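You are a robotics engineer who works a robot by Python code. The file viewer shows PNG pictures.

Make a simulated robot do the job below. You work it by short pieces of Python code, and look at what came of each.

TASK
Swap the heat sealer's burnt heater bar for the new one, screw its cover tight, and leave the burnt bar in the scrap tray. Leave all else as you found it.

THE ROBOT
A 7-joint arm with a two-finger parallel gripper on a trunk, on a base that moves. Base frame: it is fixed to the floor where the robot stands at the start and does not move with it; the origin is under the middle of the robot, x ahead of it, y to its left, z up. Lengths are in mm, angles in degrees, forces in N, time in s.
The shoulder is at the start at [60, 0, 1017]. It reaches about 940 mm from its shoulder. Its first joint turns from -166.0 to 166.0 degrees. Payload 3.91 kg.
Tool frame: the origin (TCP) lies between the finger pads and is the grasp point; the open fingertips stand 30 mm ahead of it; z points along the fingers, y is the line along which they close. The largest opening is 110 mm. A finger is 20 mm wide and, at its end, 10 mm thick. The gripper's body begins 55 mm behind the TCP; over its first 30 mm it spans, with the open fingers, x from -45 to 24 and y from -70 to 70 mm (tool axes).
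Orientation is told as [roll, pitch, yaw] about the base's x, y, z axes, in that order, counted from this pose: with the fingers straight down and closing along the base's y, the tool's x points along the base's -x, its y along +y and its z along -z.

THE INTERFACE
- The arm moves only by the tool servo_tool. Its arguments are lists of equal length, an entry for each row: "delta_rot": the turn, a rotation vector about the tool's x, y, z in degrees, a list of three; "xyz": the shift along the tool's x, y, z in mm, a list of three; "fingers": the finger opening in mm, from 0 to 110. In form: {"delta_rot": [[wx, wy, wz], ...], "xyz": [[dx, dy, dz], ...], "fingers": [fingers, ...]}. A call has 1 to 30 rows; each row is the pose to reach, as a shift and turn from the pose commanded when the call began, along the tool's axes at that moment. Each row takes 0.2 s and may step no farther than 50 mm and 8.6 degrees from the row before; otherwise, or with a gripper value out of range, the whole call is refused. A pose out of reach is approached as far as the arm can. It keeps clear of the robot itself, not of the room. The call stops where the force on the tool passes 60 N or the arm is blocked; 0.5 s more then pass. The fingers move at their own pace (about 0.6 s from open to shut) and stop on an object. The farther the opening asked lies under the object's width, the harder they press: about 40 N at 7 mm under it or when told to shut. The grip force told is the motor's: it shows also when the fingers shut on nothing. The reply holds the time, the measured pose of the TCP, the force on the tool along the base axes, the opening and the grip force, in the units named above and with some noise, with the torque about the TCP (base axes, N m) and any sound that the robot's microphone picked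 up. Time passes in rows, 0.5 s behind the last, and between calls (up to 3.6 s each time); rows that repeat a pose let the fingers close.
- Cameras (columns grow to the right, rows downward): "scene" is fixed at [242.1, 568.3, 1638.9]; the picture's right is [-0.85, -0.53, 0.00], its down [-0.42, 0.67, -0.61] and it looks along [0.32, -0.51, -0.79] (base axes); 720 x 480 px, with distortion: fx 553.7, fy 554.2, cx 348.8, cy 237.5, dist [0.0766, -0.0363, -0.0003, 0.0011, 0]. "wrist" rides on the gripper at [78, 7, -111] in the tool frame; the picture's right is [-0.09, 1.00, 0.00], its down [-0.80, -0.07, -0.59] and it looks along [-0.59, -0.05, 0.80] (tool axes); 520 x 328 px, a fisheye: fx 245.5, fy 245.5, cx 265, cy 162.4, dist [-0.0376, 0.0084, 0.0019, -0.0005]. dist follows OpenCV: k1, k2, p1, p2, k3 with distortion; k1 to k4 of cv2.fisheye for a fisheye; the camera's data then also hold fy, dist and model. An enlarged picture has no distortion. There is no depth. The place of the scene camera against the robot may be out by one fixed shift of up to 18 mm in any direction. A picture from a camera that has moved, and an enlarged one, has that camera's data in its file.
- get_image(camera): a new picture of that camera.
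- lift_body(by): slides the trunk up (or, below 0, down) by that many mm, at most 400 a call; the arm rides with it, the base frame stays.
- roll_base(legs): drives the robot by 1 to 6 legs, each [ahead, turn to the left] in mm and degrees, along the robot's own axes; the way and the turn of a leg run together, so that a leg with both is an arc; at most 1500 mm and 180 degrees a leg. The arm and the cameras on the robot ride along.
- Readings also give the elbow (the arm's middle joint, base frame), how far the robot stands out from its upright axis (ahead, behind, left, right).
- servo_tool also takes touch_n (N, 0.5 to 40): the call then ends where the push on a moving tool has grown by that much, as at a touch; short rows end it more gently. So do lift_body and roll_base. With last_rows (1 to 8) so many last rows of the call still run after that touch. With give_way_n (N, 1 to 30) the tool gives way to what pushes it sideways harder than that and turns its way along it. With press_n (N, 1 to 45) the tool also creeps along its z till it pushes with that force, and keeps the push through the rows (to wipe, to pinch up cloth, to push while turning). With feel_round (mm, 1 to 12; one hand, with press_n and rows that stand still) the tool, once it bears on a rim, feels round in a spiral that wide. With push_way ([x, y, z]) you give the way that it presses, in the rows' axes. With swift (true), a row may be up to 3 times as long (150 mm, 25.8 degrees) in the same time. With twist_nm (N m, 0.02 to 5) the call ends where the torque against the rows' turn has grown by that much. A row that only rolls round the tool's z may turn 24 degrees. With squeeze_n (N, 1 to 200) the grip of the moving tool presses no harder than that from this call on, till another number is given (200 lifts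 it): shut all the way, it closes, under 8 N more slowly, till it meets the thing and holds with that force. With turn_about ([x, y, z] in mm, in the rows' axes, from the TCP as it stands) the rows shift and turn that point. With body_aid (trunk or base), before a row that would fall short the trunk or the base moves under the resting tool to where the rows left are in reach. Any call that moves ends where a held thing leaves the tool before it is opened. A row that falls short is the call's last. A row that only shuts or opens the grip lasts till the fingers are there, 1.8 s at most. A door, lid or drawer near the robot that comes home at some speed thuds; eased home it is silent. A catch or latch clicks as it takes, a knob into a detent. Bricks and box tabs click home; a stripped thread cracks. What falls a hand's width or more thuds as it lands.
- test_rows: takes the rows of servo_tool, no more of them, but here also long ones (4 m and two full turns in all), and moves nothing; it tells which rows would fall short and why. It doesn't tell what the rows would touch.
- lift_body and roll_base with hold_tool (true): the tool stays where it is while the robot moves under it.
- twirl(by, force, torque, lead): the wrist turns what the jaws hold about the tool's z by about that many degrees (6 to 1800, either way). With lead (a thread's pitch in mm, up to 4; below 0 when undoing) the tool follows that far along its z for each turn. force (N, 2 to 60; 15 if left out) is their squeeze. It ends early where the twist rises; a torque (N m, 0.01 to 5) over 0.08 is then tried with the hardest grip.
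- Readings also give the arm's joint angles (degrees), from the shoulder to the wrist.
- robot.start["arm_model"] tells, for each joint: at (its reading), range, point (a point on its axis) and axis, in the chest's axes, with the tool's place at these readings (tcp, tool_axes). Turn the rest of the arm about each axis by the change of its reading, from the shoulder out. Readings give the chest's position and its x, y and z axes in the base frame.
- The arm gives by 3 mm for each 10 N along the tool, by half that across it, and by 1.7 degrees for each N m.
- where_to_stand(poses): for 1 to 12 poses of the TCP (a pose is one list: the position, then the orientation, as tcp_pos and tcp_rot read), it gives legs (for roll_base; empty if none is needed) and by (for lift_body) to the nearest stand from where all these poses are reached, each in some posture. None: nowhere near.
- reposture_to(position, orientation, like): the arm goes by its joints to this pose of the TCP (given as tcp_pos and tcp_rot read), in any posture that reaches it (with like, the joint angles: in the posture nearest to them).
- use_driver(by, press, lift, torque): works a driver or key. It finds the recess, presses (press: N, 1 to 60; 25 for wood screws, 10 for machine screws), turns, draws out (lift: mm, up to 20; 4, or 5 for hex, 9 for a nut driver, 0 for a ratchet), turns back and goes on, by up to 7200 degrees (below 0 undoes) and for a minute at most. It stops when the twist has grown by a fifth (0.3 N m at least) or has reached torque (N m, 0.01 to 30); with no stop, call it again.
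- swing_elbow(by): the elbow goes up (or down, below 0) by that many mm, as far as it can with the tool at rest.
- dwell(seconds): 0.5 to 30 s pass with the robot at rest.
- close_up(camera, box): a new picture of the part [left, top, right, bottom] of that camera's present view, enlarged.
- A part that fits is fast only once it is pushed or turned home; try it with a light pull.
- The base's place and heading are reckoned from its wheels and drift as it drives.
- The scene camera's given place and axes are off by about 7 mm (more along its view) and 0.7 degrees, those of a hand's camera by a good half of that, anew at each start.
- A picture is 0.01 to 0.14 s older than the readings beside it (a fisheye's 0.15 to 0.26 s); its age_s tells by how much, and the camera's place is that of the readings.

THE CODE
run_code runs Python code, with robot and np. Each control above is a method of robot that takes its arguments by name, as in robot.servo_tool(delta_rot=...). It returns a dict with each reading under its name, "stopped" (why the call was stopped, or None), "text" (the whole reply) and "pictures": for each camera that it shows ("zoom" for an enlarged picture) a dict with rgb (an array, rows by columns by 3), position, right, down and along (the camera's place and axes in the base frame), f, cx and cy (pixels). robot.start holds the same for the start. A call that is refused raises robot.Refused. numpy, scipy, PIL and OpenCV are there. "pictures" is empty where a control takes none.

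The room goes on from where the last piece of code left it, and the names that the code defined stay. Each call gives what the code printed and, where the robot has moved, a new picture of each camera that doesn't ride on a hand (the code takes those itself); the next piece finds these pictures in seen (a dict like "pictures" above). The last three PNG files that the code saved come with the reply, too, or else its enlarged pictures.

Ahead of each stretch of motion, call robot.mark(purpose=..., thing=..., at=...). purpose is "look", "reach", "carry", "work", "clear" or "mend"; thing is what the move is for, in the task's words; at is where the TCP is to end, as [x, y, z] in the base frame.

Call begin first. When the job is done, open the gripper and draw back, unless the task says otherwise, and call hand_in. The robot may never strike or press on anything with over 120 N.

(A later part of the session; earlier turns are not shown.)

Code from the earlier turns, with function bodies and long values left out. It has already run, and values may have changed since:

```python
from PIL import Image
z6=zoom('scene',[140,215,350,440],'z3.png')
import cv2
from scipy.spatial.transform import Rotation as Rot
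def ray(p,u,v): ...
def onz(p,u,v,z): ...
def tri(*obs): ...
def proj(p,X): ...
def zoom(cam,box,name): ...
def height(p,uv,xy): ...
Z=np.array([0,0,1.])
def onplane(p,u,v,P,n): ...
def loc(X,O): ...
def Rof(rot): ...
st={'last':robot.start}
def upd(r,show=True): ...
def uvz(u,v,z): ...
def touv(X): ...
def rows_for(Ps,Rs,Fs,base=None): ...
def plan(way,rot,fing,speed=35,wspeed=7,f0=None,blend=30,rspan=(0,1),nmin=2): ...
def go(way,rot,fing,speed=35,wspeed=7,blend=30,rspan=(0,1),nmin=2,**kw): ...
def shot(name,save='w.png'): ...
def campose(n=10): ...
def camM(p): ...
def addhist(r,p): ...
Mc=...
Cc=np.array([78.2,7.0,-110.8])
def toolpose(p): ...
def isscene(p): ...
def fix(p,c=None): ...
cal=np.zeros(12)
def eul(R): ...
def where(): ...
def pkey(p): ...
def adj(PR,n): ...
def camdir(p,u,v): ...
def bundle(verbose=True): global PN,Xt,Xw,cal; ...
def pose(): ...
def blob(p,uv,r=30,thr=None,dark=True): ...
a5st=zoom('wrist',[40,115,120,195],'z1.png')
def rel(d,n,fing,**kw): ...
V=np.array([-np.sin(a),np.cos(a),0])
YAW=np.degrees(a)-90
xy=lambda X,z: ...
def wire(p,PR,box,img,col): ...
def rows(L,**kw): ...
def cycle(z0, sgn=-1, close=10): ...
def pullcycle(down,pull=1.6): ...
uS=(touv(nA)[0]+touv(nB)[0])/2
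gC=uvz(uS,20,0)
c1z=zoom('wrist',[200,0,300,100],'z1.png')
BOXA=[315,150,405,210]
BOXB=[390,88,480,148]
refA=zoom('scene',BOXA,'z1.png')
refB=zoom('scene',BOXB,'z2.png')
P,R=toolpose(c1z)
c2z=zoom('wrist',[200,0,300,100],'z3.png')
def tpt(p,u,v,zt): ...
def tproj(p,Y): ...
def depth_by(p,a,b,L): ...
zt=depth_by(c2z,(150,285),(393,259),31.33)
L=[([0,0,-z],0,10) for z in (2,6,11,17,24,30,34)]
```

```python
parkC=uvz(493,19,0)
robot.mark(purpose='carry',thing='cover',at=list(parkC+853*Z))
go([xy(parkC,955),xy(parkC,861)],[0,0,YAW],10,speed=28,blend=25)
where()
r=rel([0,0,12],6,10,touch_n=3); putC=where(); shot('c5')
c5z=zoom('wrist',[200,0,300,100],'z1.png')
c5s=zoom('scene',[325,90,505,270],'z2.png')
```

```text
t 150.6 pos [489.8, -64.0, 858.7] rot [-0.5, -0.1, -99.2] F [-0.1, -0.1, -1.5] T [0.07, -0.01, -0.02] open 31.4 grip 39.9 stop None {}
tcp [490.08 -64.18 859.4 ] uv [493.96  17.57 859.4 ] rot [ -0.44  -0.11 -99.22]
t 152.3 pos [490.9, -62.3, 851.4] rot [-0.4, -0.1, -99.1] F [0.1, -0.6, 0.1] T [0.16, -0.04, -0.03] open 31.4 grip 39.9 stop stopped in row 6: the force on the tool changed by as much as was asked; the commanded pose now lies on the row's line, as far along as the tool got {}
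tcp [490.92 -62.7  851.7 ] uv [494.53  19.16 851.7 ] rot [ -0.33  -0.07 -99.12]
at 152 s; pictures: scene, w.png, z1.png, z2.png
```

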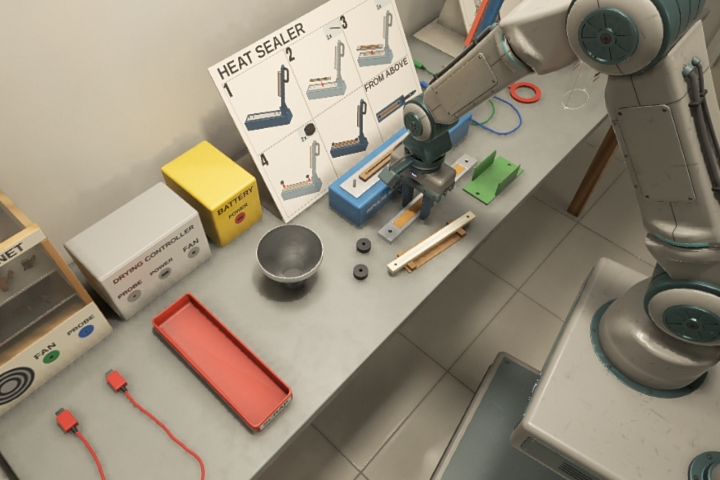

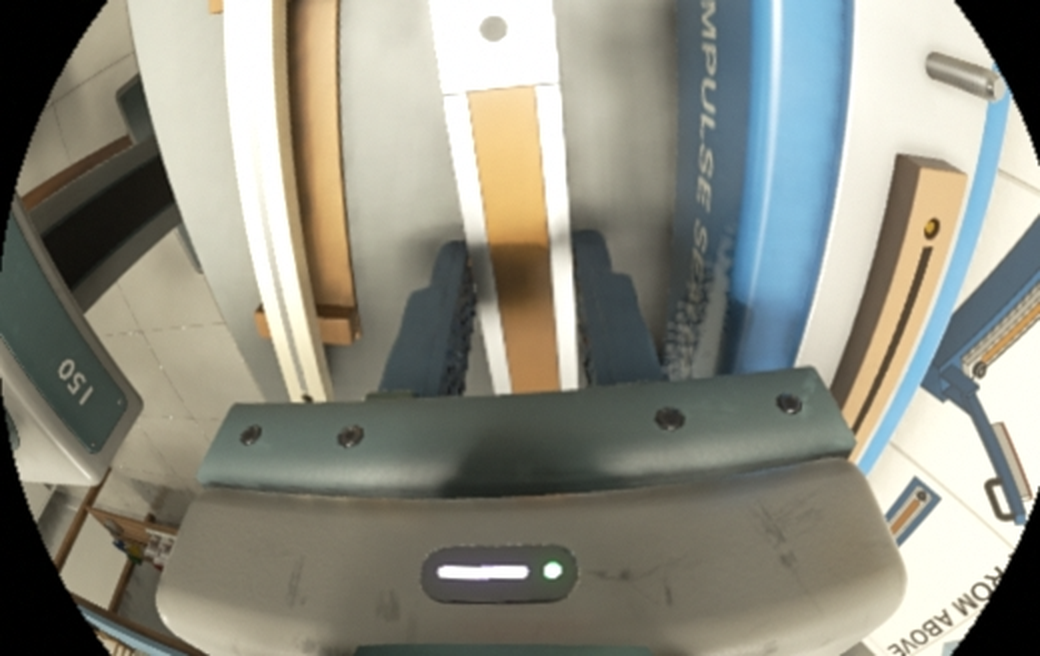

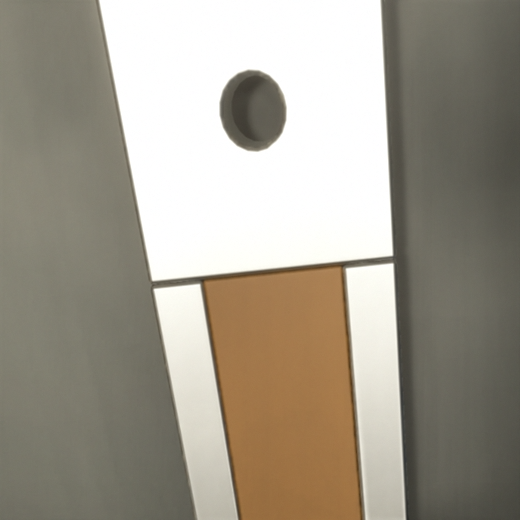

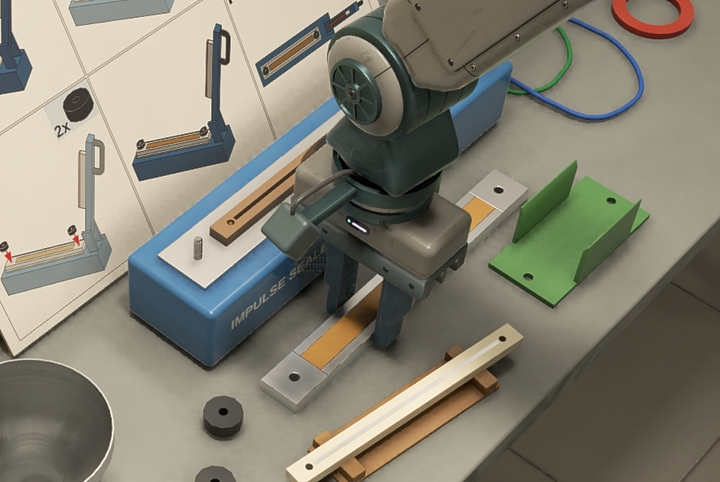

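```python
c5p=zoom('wrist',[425,65,505,145],'z3.png')
robot.mark(purpose='clear',thing='cover',at=list(putC[0]))
rel([0,0,0],1,41)
gB=uvz(uS,-12,0)
robot.mark(purpose='reach',thing='burnt heater bar',at=list(gB+916*Z))
P,R=pose()
go([xy(P,955),xy(gB,955),xy(gB,933)],[0,0,YAW],41,speed=30,blend=30)
where(); shot('d1',None)
d1z=zoom('wrist',[200,0,300,100],'z1.png')
d1s=zoom('scene',[325,90,475,200],'z2.png')
```

```text
t 153.2 pos [489.7, -64.0, 851.9] rot [-0.1, -0.3, -99.3] F [0.1, 0.1, -1.0] T [0.0, 0.05, -0.01] open 41.2 grip 0.0 stop None {}
t 155.4 pos [572.2, -108.2, 930.6] rot [0.0, 0.2, -99.9] F [0.0, -1.4, 0.5] T [0.01, -0.05, -0.04] open 41.2 grip 0.1 stop None {}
tcp [ 572.53 -107.96  932.03] uv [582.49 -12.02 932.03] rot [ -0.     0.22 -99.81]
at 155 s; pictures: scene, z3.png, z1.png, z2.png
```

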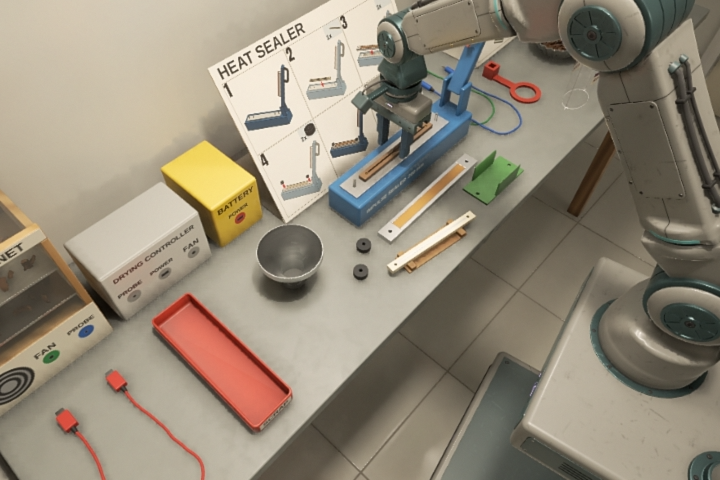

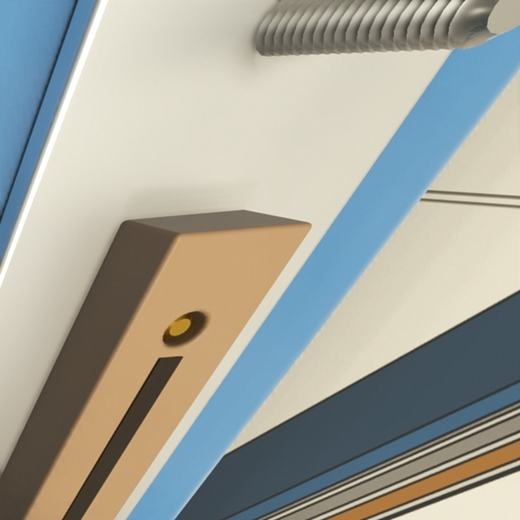

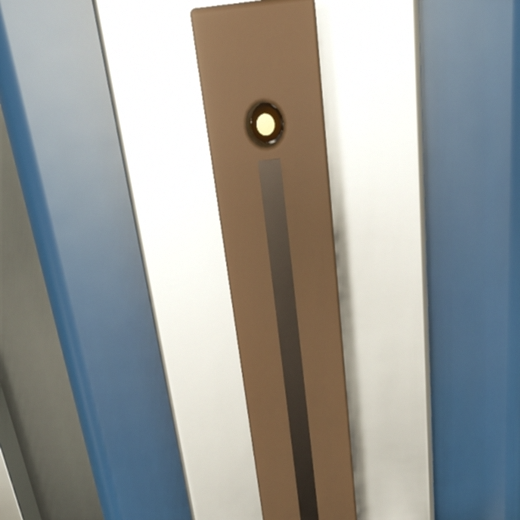

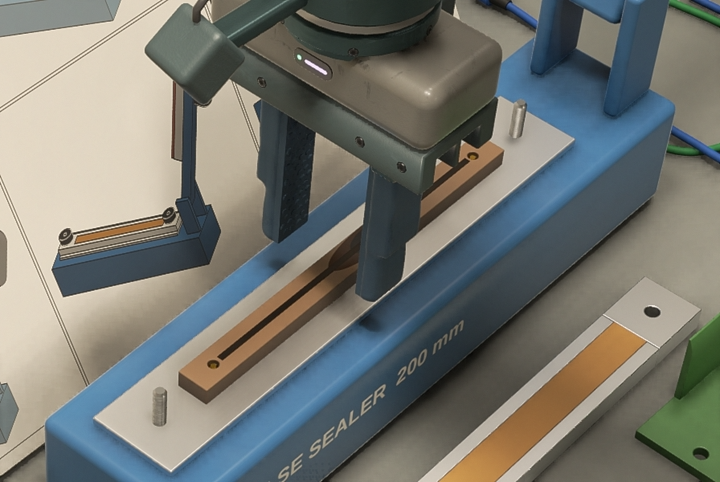

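```python
oldA=zoom('scene',BOXA,'z1.png'); oldB=zoom('scene',BOXB,'z2.png')
X,e=tri((fix(c5p),186,328.5),(fix(d1z),265.5,123.5),(fix(d1s),213.5,364.5)); print('hole',X,touv(X),e)
X,e=tri((fix(c5p),180.5,326),(fix(d1z),265.5,124)); print('pin',X,touv(X),e)
X,e=tri((fix(c5p),179,235),(fix(d1z),191,11)); print('corner',X,touv(X),e, height(fix(c5p),(122,221),X))
zt=932.0-893
for nm,uv in [('hole',(265.5,123.5)),('l0',(191,11)),('r0',(315,3)),('l1',(262,519)),('r1',(356,519))]: print(nm,tpt(d1z,*uv,zt))
print('tray',[touv(onz(fix(z6),*uv,819+22)) for uv in [(160,228),(238,166),(462,378),(385,457)]])
tr=zoom('scene',[215,365,315,440],'z3.png')
```

```text
hole [585.22 -34.04 893.5 ] [582.82  62.99 893.5 ] [0.25, 0.38, 0.19]
pin [585.07 -34.07 892.64] [582.68  62.94 892.64] [0.36, 0.36]
corner [579.41 -20.25 893.4 ] [574.81  75.62 893.4 ] [0.36, 0.36] [579.53 -20.01 884.77]
hole [74.26 -0.39 39.  ]
l0 [86.73 -8.26 39.  ]
r0 [86.14  7.45 39.  ]
l1 [19.51 -8.16 39.  ]
r1 [18.09  7.71 39.  ]
tray [array([650.42, 500.81, 841.  ]), array([651.25, 428.11, 841.  ]), array([401.82, 427.63, 841.  ]), array([399.93, 499.73, 841.  ])]
at 155 s; pictures: z1.png, z2.png, z3.png
```

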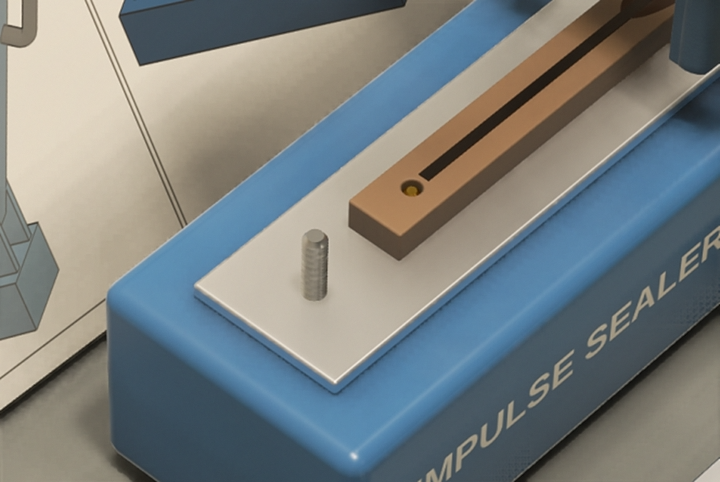

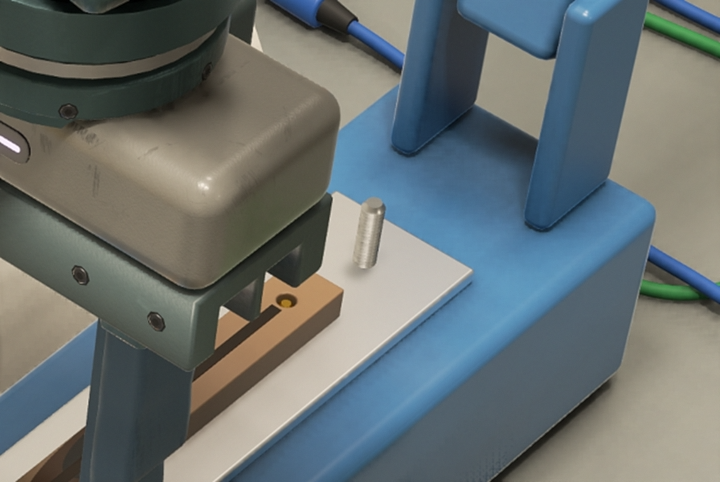

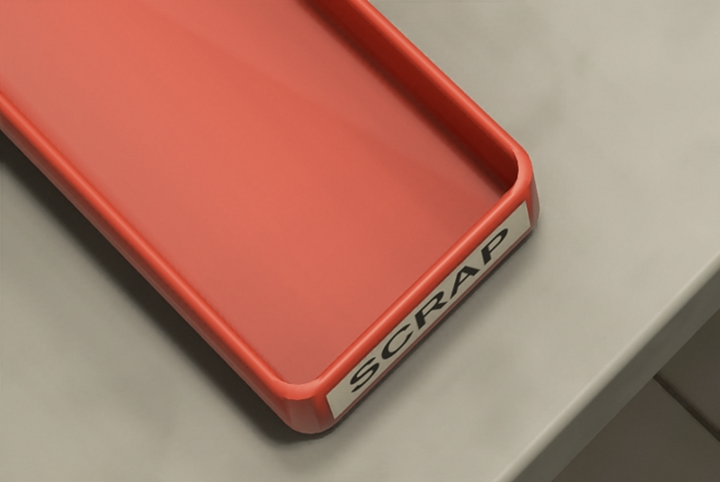

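```python
L=[([-1.2*k,-.2*k,15.8*k],0,28) for k in (.2,.55,.85,1)]
r=rows(L); where()
d2z=zoom('wrist',[200,0,300,100],'z1.png')
r=rows([([0,0,0],0,0)]*3); gripB=where()
d3z=zoom('wrist',[200,0,300,100],'z2.png')
d3A=zoom('scene',BOXA,'d3A.jpg'); d3B=zoom('scene',BOXB,'z3.png')
robot.mark(purpose='carry',thing='burnt heater bar',at=list(uvz(514,464,855)))
r=rows([([0,0,-z],0,0) for z in (2,5,10,16,20)]); where()
d4z=zoom('wrist',[200,0,300,100],'z4.png')
```

```text
t 156.4 pos [572.1, -109.0, 916.5] rot [0.0, 0.2, -99.9] F [0.6, -0.4, 0.4] T [0.0, -0.01, -0.02] open 28.1 grip 0.1 stop None {}
tcp [ 572.53 -109.78  917.46] uv [582.8  -13.81 917.46] rot [ -0.02   0.2  -99.86]
t 157.4 pos [572.1, -108.9, 916.5] rot [0.0, 0.2, -99.9] F [0.2, -0.1, -0.3] T [0.08, 0.0, -0.01] open 14.8 grip 39.5 stop None {}
tcp [ 572.58 -109.63  917.51] uv [582.82 -13.65 917.51] rot [ -0.02   0.2  -99.86]
t 158.8 pos [571.4, -109.5, 936.9] rot [0.0, 0.2, -99.9] F [0.5, 0.5, -0.6] T [-0.03, 0.0, 0.0] open 14.8 grip 40.1 stop None {}
tcp [ 571.81 -109.54  936.98] uv [582.04 -13.69 936.98] rot [ -0.     0.15 -99.82]
at 159 s; pictures: scene, z2.png, z3.png, z4.png
```

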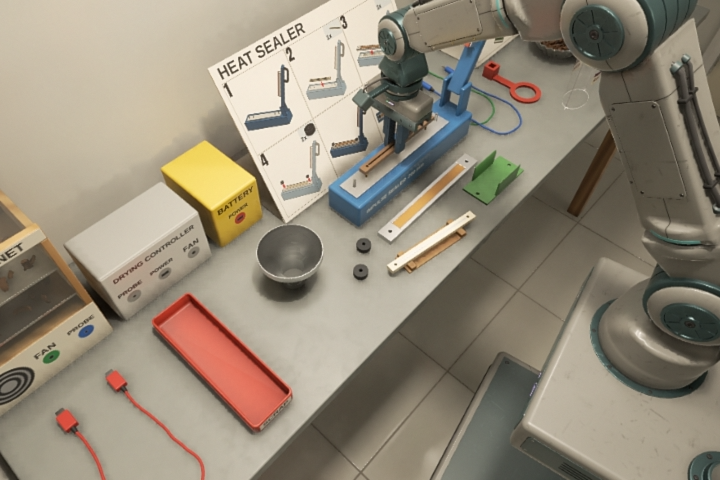

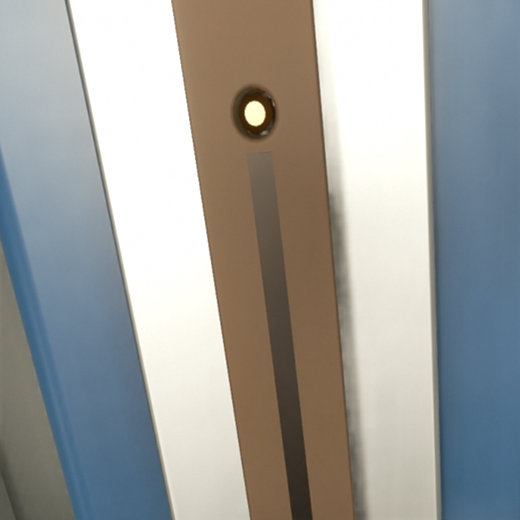

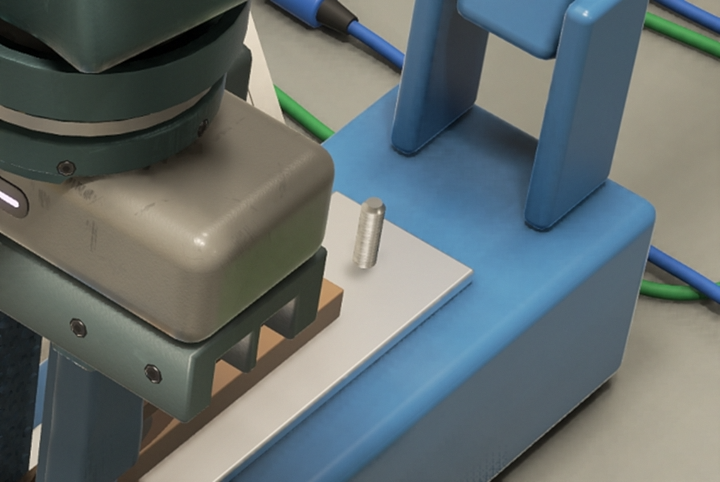

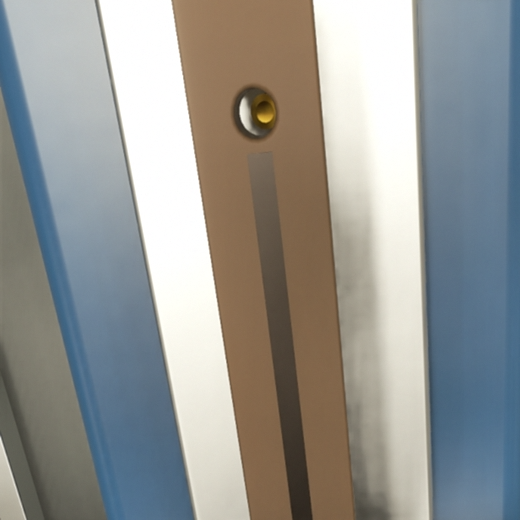

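```python
tT=uvz(514,464,0); P,R=pose()
go([xy(P,990),xy(tT,990),xy(tT,895)],[0,0,YAW+90],0,speed=42,blend=45,rspan=(0.1,0.85))
where(); shot('e1'); print(st['last']['joint angles'])
e1s=zoom('scene',[130,270,330,450],'z2.png')
```

```text
t 163.7 pos [585.0, 373.3, 893.5] rot [-0.2, -0.1, -9.3] F [-0.4, -0.4, -1.0] T [0.01, 0.01, 0.03] open 14.8 grip 40.0 stop None {}
tcp [584.57 373.84 893.64] uv [514.88 465.16 893.64] rot [-0.19 -0.03 -9.28]
[-31.3, 50.5, 7.7, 67.8, -6.8, 62.3, 48.7]
at 164 s; pictures: scene, w.png, z2.png
```

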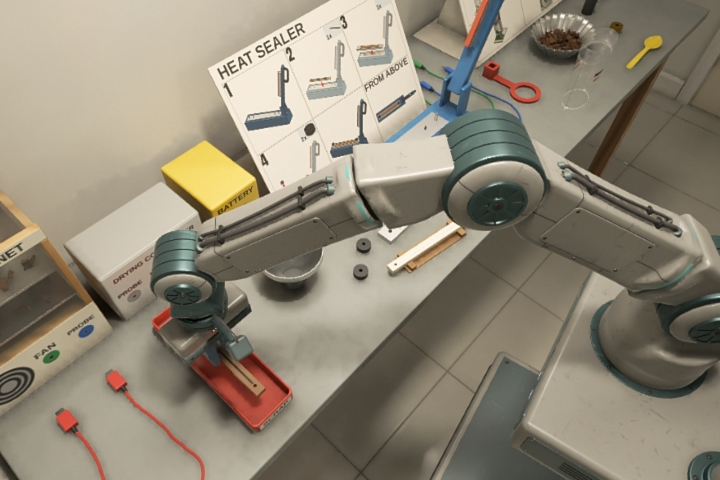

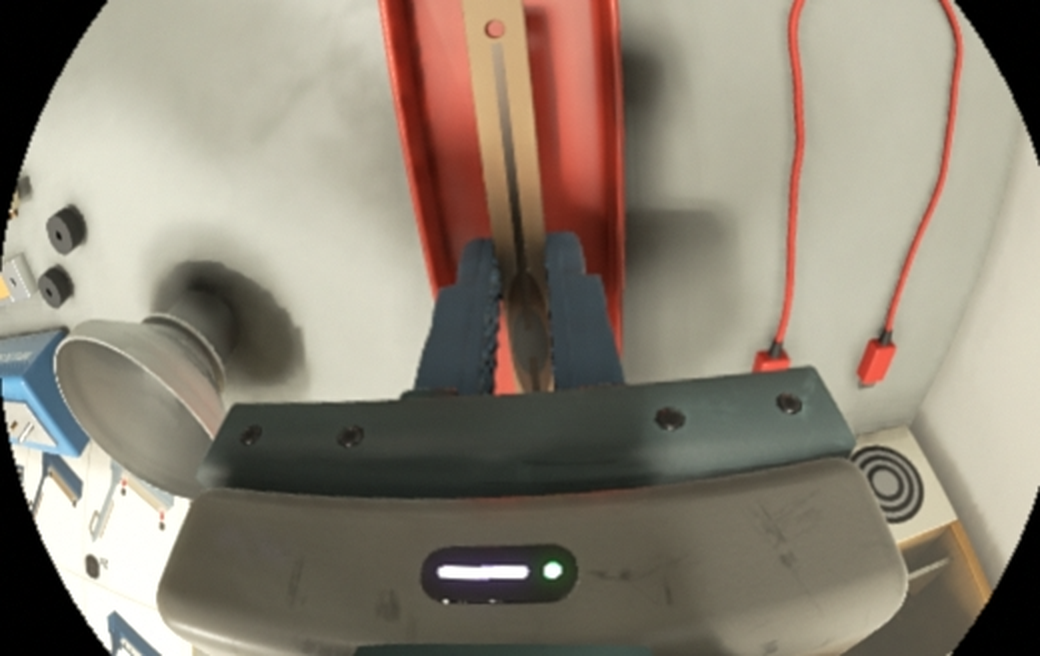

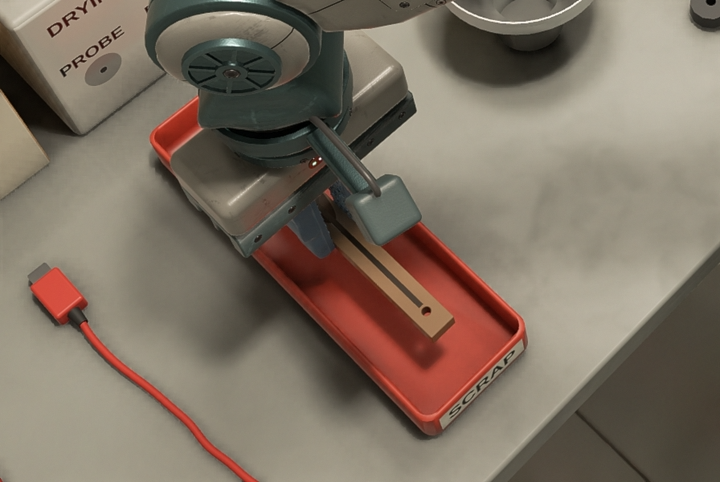

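```python
r=rows([([0,0,z],0,0) for z in (5,10,15,20,25,30,34,36,38,40,42,44)],touch_n=3); P,R=where()
assert r['stopped'] and P[2]<862
robot.mark(purpose='clear',thing='burnt heater bar',at=list(P))
rel([0,0,0],1,28)
bA,bB=Xw['barA'],Xw['barB']; bd=(bA-bB)/np.linalg.norm(bA-bB); yawN=-90-np.degrees(np.arctan2(bd[0],bd[1])); gN=bA-75.5*bd
robot.mark(purpose='reach',thing='new heater bar',at=list(xy(gN,863.5)))
go([xy(P,940),xy(uvz(440,300,0),940),xy(gN,930),xy(gN,882)],[0,0,yawN],28,speed=42,blend=45,rspan=(0.14,0.85))
where(); shot('f1')
f1z=zoom('wrist',[200,0,300,100],'z1.png')
f1y=zoom('wrist',[215,100,315,200],'z2.png')
```

```text
t 166.6 pos [581.8, 373.0, 856.3] rot [-0.2, 0.3, -9.3] F [0.8, 0.1, 1.0] T [0.07, 0.1, 0.0] open 14.8 grip 40.2 stop stopped in row 12: the force on the tool changed by as much as was asked; the commanded pose now lies on the row's line, as far along as the tool got {}
tcp [582.19 373.87 856.06] uv [512.53 464.81 856.06] rot [-0.14  0.22 -9.26]
t 167.2 pos [581.8, 373.2, 856.0] rot [-0.2, 0.3, -9.3] F [-0.1, -0.1, -0.4] T [0.02, -0.01, 0.03] open 27.6 grip 0.1 stop None {}
t 172.9 pos [428.4, 3.1, 880.3] rot [0.3, 0.2, -109.0] F [0.7, -0.3, 0.9] T [-0.02, -0.02, 0.02] open 27.6 grip 0.1 stop None {}
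tcp [428.74   4.74 880.18] uv [422.08  75.42 880.18] rot [   0.3     0.21 -109.01]
at 173 s; pictures: scene, w.png, z1.png, z2.png
```

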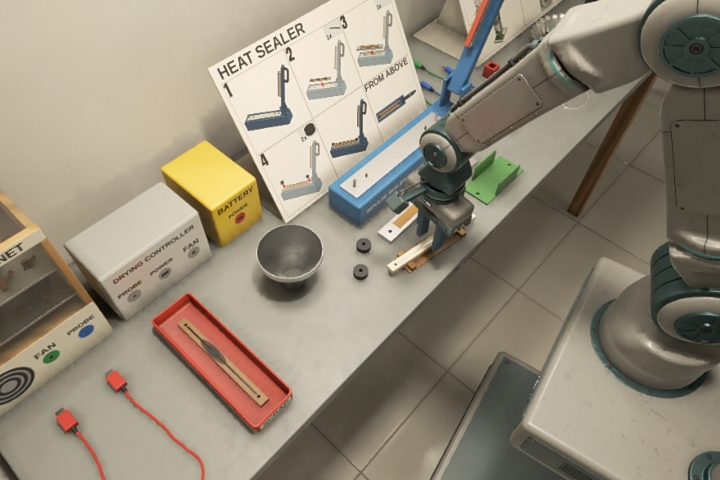

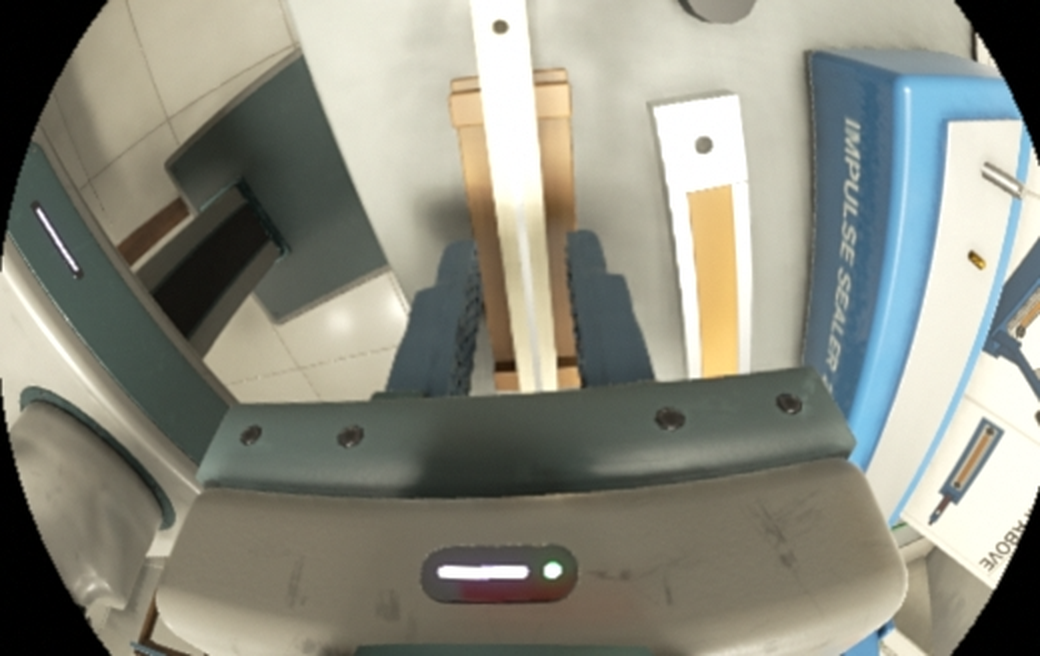

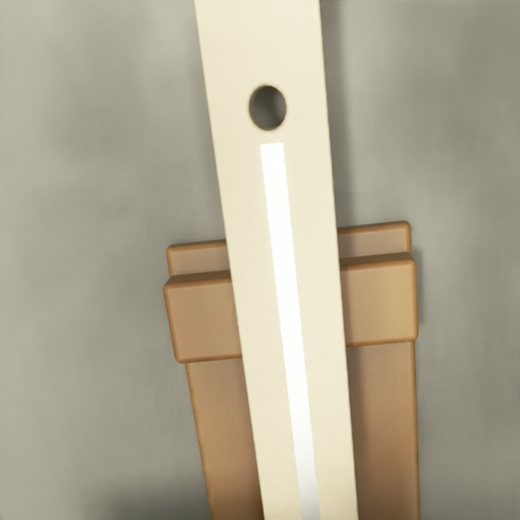

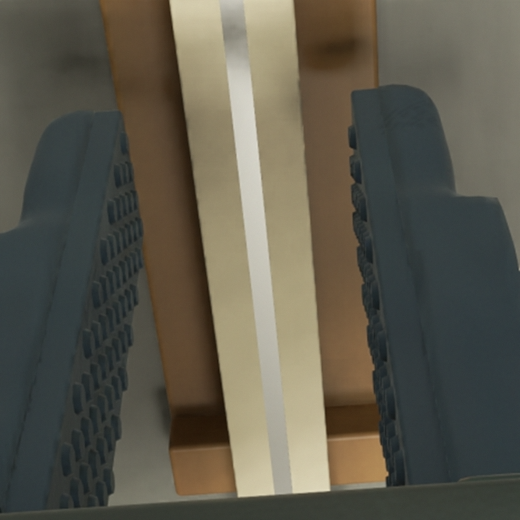

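```python
zt=40.2
for nm,p,uv in [('hole',f1z,(267.5,107)),('l0',f1z,(194,0)),('r0',f1z,(319,0)),('l1',f1z,(264,519)),('r1',f1z,(358,519)),('l2',f1y,(237,496)),('r2',f1y,(330,490))]: print(nm,tpt(p,*uv,zt))
h=tpt(f1z,267.5,107,zt)
print('old',tpt(d3z,255,112,23.5))
P,R=pose()
tgt=P+R@np.array([h[0]-75.8,0,zt-23.3])
go([tgt],[0,0,eul(R)[2]],28,speed=8)
where()
r=rows([([0,0,0],0,0)]*3); gripN=where()
f2z=zoom('wrist',[200,0,300,100],'z1.png')
```

```text
hole [76.01  0.05 40.2 ]
l0 [87.83 -7.82 40.2 ]
r0 [86.45  7.99 40.2 ]
l1 [19.   -7.95 40.2 ]
r1 [17.58  8.05 40.2 ]
l2 [-69.02  -7.87  40.2 ]
r2 [-69.05   8.09  40.2 ]
old [75.9  -0.58 23.5 ]
t 174.0 pos [430.2, 5.4, 862.4] rot [0.0, -0.1, -109.1] F [-0.2, -0.6, 0.6] T [-0.04, -0.02, -0.03] open 27.6 grip 0.0 stop None {}
tcp [430.21   5.59 863.44] uv [423.39  76.5  863.44] rot [   0.02   -0.11 -109.05]
t 174.9 pos [430.3, 5.5, 862.1] rot [0.0, -0.1, -109.1] F [-0.3, 0.0, 0.5] T [-0.01, -0.01, -0.01] open 14.8 grip 40.1 stop None {}
tcp [430.28   5.7  863.12] uv [423.44  76.62 863.12] rot [   0.03   -0.11 -109.05]
at 175 s; pictures: scene, z1.png
```

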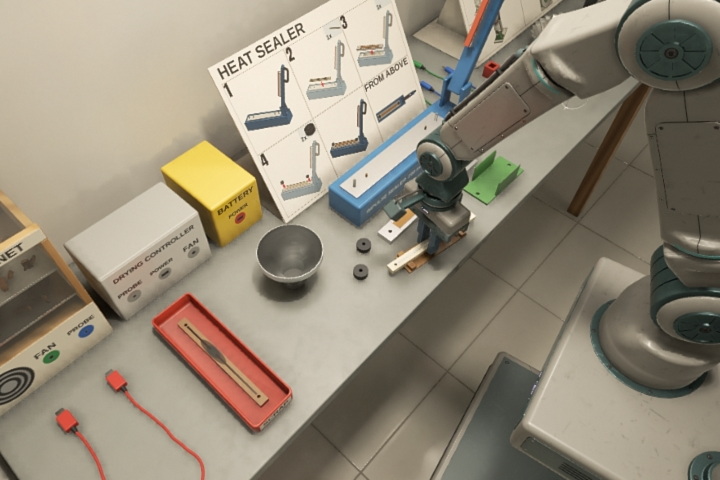

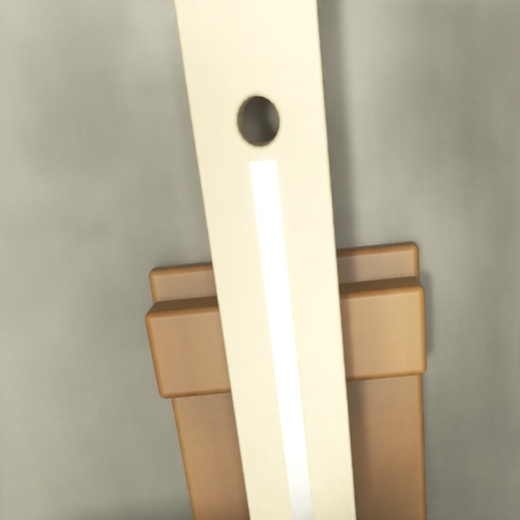

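```python
hN=tpt(f2z,258.5,121,23.2); print(hN)
pinA=uvz(582.8,63.0,892.3)
tN=pinA-hN[0]*V
robot.mark(purpose='carry',thing='new heater bar',at=list(xy(tN,917)))
P,R=pose()
go([xy(P,958),xy(tN,958),xy(tN,930)],[0,0,YAW-0.15],0,speed=30,blend=35)
where()
g1z=zoom('wrist',[200,0,300,100],'z1.png')
g1y=zoom('wrist',[215,100,315,200],'z2.png')
g1A=zoom('scene',BOXA,'g1A.jpg'); g1B=zoom('scene',BOXB,'g1B.jpg')
Image.fromarray(np.hstack([g1A['rgb'],g1B['rgb']])).save('z3.png')
```

```text
[74.99 -0.26 23.2 ]
t 177.8 pos [570.4, -109.8, 927.3] rot [0.0, 0.2, -99.7] F [-0.6, 0.4, -1.1] T [0.01, 0.01, 0.02] open 14.8 grip 39.9 stop None {}
tcp [ 570.66 -109.79  928.55] uv [580.96 -14.13 928.55] rot [ -0.06   0.18 -99.67]
at 178 s; pictures: scene, z1.png, z2.png, z3.png
```

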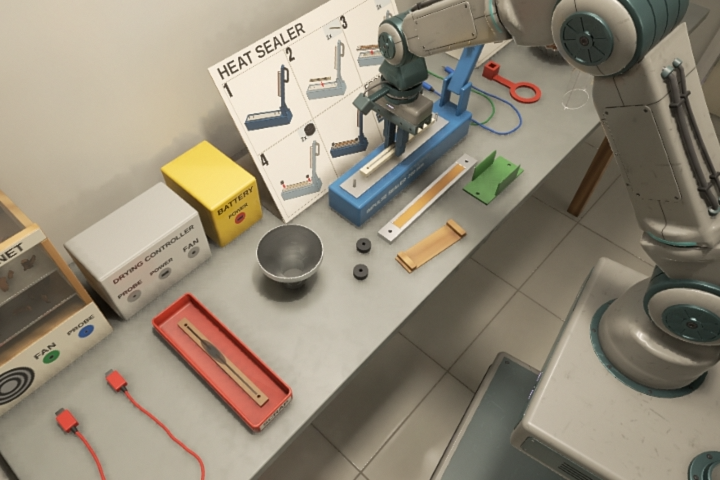

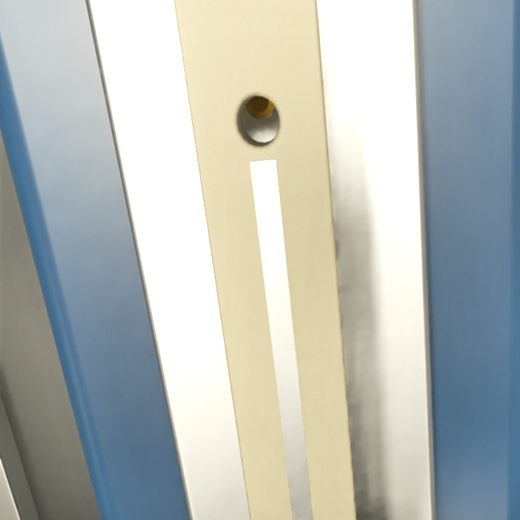

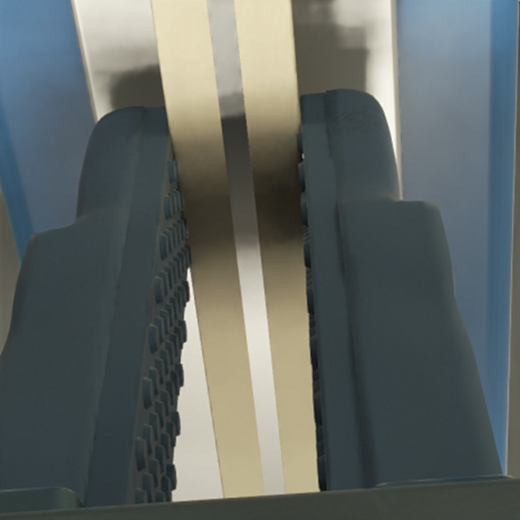

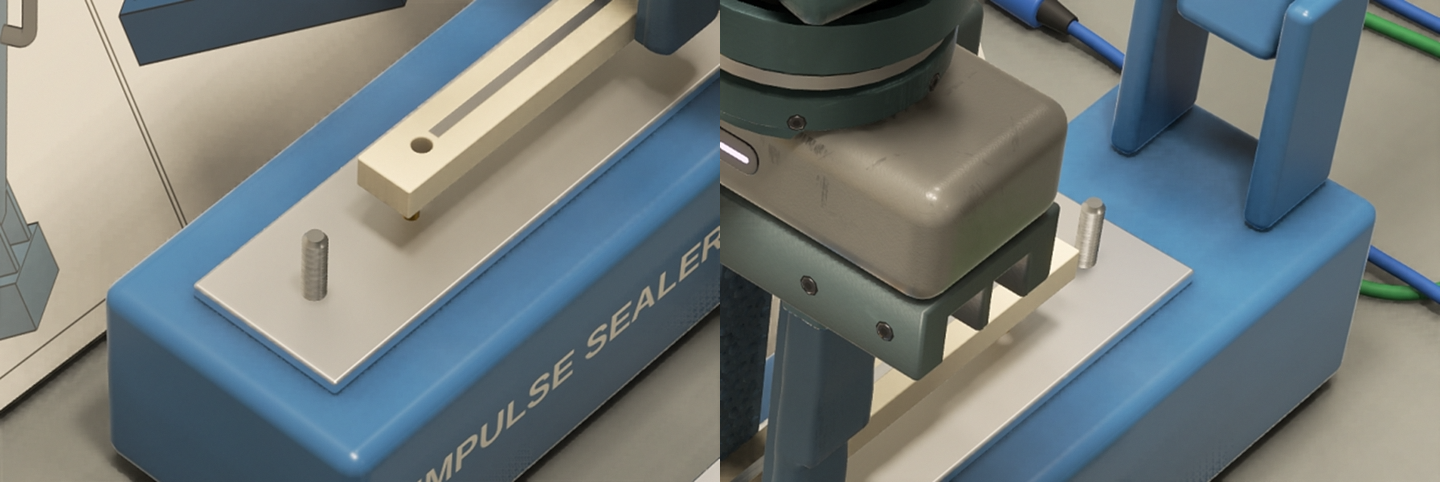

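```python
def edge(p,a,b,w=7,v0=None,v1=None,sign=0,ch=None):
    im=p['rgb'].astype(np.float32); g=im.mean(2) if ch is None else im[...,ch]
    g=cv2.GaussianBlur(g,(0,0),0.8); pts=[]
    for v in range(int(a[1] if v0 is None else v0)+3,int(b[1] if v1 is None else v1)-3,3):
        u=a[0]+(b[0]-a[0])*(v-a[1])/(b[1]-a[1]); u0=int(round(u))-w
        d=np.gradient(g[v,u0:u0+2*w+1]); d=np.abs(d) if sign==0 else d*sign
        i=int(np.argmax(d[1:-1]))+1; den=d[i-1]-2*d[i]+d[i+1]
        pts.append((u0+i+(0.5*(d[i-1]-d[i+1])/den if den<0 else 0),v))
    pts=np.array(pts); m=np.ones(len(pts),bool)
    for _ in range(4):
        c=np.polyfit(pts[m,1],pts[m,0],1); e=np.abs(np.polyval(c,pts[:,1])-pts[:,0]); m=e<max(.4,2.5*np.median(e))
    return [(np.polyval(c,v),v) for v in (pts[0,1],pts[-1,1])]
def strip(p,l,r,zt):
    out=[]
    for e in (l,r):
        A,B=tpt(p,*e[0],zt),tpt(p,*e[1],zt); k=(A[1]-B[1])/(A[0]-B[0]); out.append((B[1]+k*(55-B[0]),k))
    return dict(w=round(out[1][0]-out[0][0],2),y55=round((out[1][0]+out[0][0])/2,2),ang=round(np.degrees((out[0][1]+out[1][1])/2),3),div=round(np.degrees(out[1][1]-out[0][1]),3))
print('ref plate',strip(d3z,edge(d3z,(69,0),(171,519),sign=1),edge(d3z,(427,0),(439,519),sign=-1),32.5))
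print('ref bar',strip(d3z,edge(d3z,(172,0),(248,519),sign=-1),edge(d3z,(314,0),(353,519),sign=1),23.5))
pl=(edge(g1z,(88,0),(186,519),sign=1),edge(g1z,(415,0),(432,519),sign=-1))
for z in (43,44,45): print('plate',z,strip(g1z,*pl,z))
print('bar',strip(g1z,edge(g1z,(175,0),(249,519),sign=-1,ch=2),edge(g1z,(317,0),(355,519),sign=1,ch=2),23.2))
print('bar far',(tpt(g1y,224,497,23.2)+tpt(g1y,319,491,23.2))/2)
g1h=zoom('wrist',[225,0,271,40],'z1.png')
print('pin',tpt(g1z,259,104,36),'hole',tpt(g1z,258.5,121,23.2))
for z in (904.5,905.5): print(z,touv(onz(fix(g1A),421.5,144.5,z)),touv(onz(fix(g1B),358,251,z)))
print('old',touv(onz(fix(oldA),412,187,893.3)),touv(onz(fix(oldB),343,290,893.3)),touv(onz(fix(oldB),287,300,893.3)))
```

```text
ref plate {'w': np.float64(42.37), 'y55': np.float64(-0.66), 'ang': np.float64(-0.359), 'div': np.float64(0.049)}
ref bar {'w': np.float64(15.98), 'y55': np.float64(-0.49), 'ang': np.float64(-0.367), 'div': np.float64(-0.106)}
plate 43 {'w': np.float64(41.55), 'y55': np.float64(-0.48), 'ang': np.float64(-0.666), 'div': np.float64(0.124)}
plate 44 {'w': np.float64(41.82), 'y55': np.float64(-0.54), 'ang': np.float64(-0.666), 'div': np.float64(0.124)}
plate 45 {'w': np.float64(42.09), 'y55': np.float64(-0.6), 'ang': np.float64(-0.666), 'div': np.float64(0.124)}
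bar {'w': np.float64(16.24), 'y55': np.float64(-0.22), 'ang': np.float64(-0.148), 'div': np.float64(-0.368)}
bar far [-52.58  -0.79  23.2 ]
pin [76.49 -0.78 36.  ] hole [74.99 -0.27 23.2 ]
904.5 [583.88  59.51 904.5 ] [ 574.75 -126.64  904.5 ]
905.5 [583.27  60.25 905.5 ] [ 574.15 -125.65  905.5 ]
old [583.46  62.73 893.3 ] [ 575.51 -123.94  893.3 ] [ 583.33 -111.69  893.3 ]
at 178 s; pictures: z1.png
```

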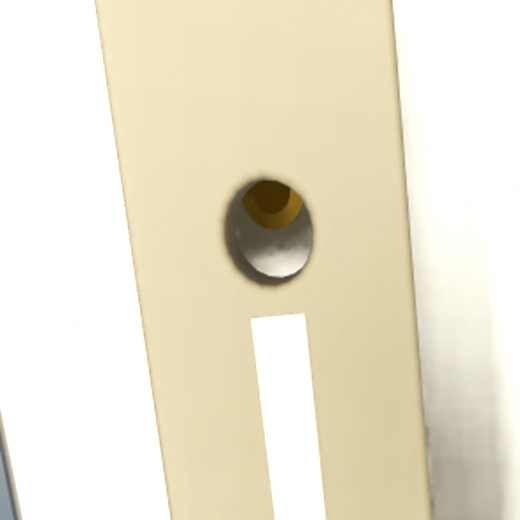

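```python
print('pin',tpt(g1h,267,191,36.2),'hole',tpt(g1h,269,232,23.2),'ribbon far',tpt(g1y,275.5,493,23.2))
r=rows([([1.0,.2,1],-.25,0),([2.0,.35,2],-.5,0)]); where()
def barlook():
    global gz,gh,gA,gB_
    gz=zoom('wrist',[200,0,300,100],'z1.png'); gh=zoom('wrist',[225,0,271,40],'z2.png')
    gA=zoom('scene',BOXA,'g1A.jpg'); gB_=zoom('scene',BOXB,'g1B.jpg')
    Image.fromarray(np.hstack([gA['rgb'],gB_['rgb']])).save('z3.png')
barlook()
pl=(edge(gz,(85,0),(184,519),w=12,sign=1),edge(gz,(417,0),(433,519),w=12,sign=-1))
for z in (41,42,43): print('plate',z,strip(gz,*pl,z))
```

```text
pin [76.8  -0.95 36.2 ] hole [75.02 -0.27 23.2 ] ribbon far [-52.43  -0.16  23.2 ]
t 178.6 pos [572.9, -107.9, 925.8] rot [-0.1, 0.1, -99.1] F [-0.6, 0.3, -0.8] T [0.03, -0.01, 0.0] open 14.8 grip 40.2 stop None {}
tcp [ 573.34 -107.5   927.04] uv [583.22 -11.43 927.04] rot [ -0.1    0.1  -99.06]
plate 41 {'w': np.float64(41.9), 'y55': np.float64(0.27), 'ang': np.float64(-0.05), 'div': np.float64(0.123)}
plate 42 {'w': np.float64(42.17), 'y55': np.float64(0.22), 'ang': np.float64(-0.05), 'div': np.float64(0.123)}
plate 43 {'w': np.float64(42.45), 'y55': np.float64(0.16), 'ang': np.float64(-0.05), 'div': np.float64(0.123)}
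at 179 s; pictures: scene, z1.png, z2.png, z3.png
```

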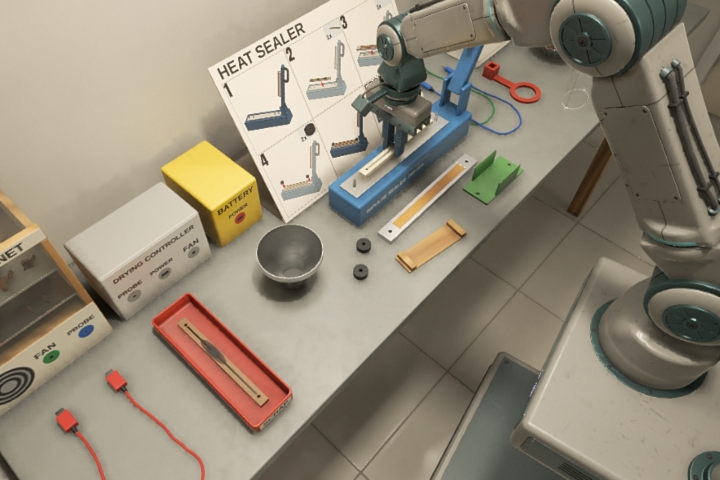

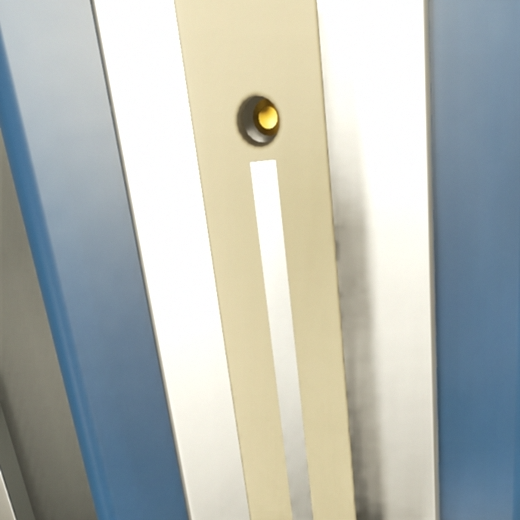

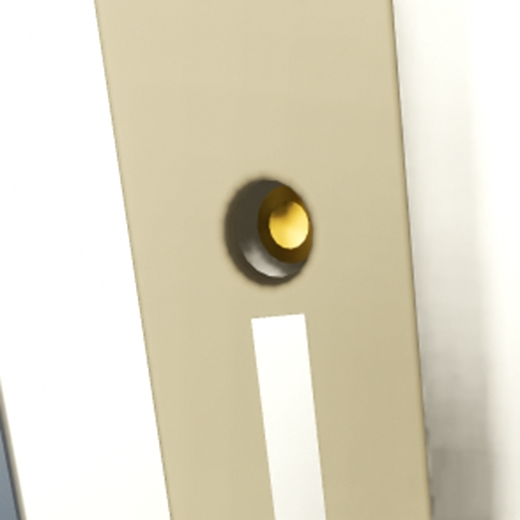

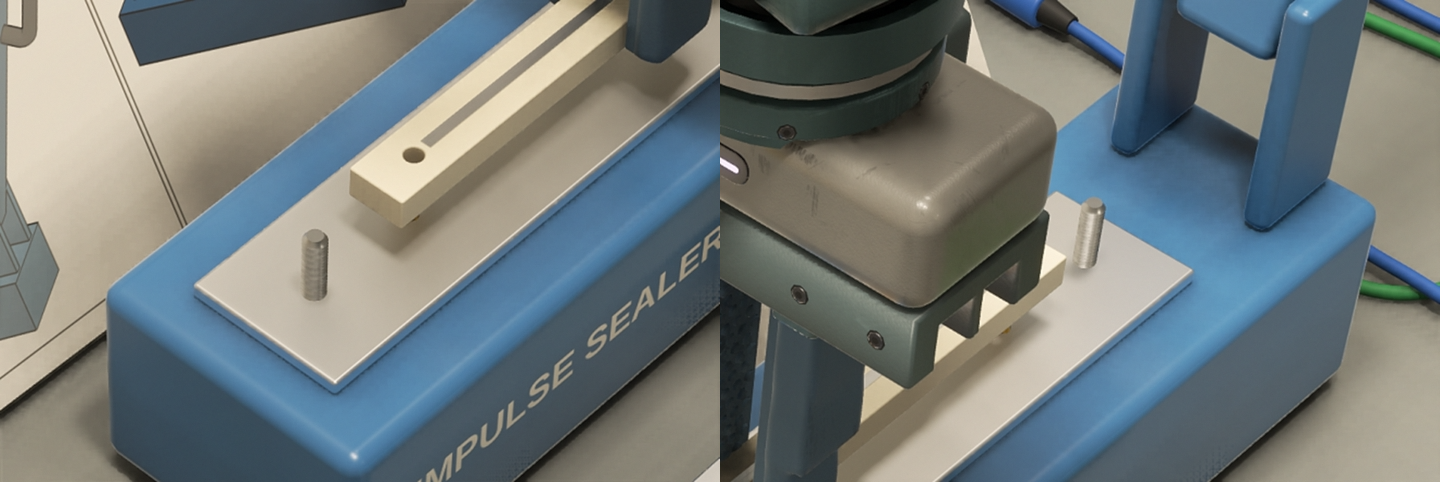

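```python
print('pin',tpt(gh,288,225,34.5))
r=rows([([0,.3,z],0,0) for z in (1.5,3,4.5,6,7.5,9,10.5,11.5,12.5,13.5)],touch_n=5); where()
barlook()
```

```text
pin [75.    0.21 34.5 ]
t 180.7 pos [572.7, -107.5, 916.3] rot [-0.1, -0.1, -99.2] F [0.1, 1.2, 1.7] T [-0.2, 0.07, -0.04] open 14.8 grip 39.9 stop None {}
tcp [ 572.61 -107.71  916.77] uv [582.53 -11.75 916.77] rot [ -0.07  -0.06 -99.19]
at 181 s; pictures: scene, z1.png, z2.png, z3.png
```

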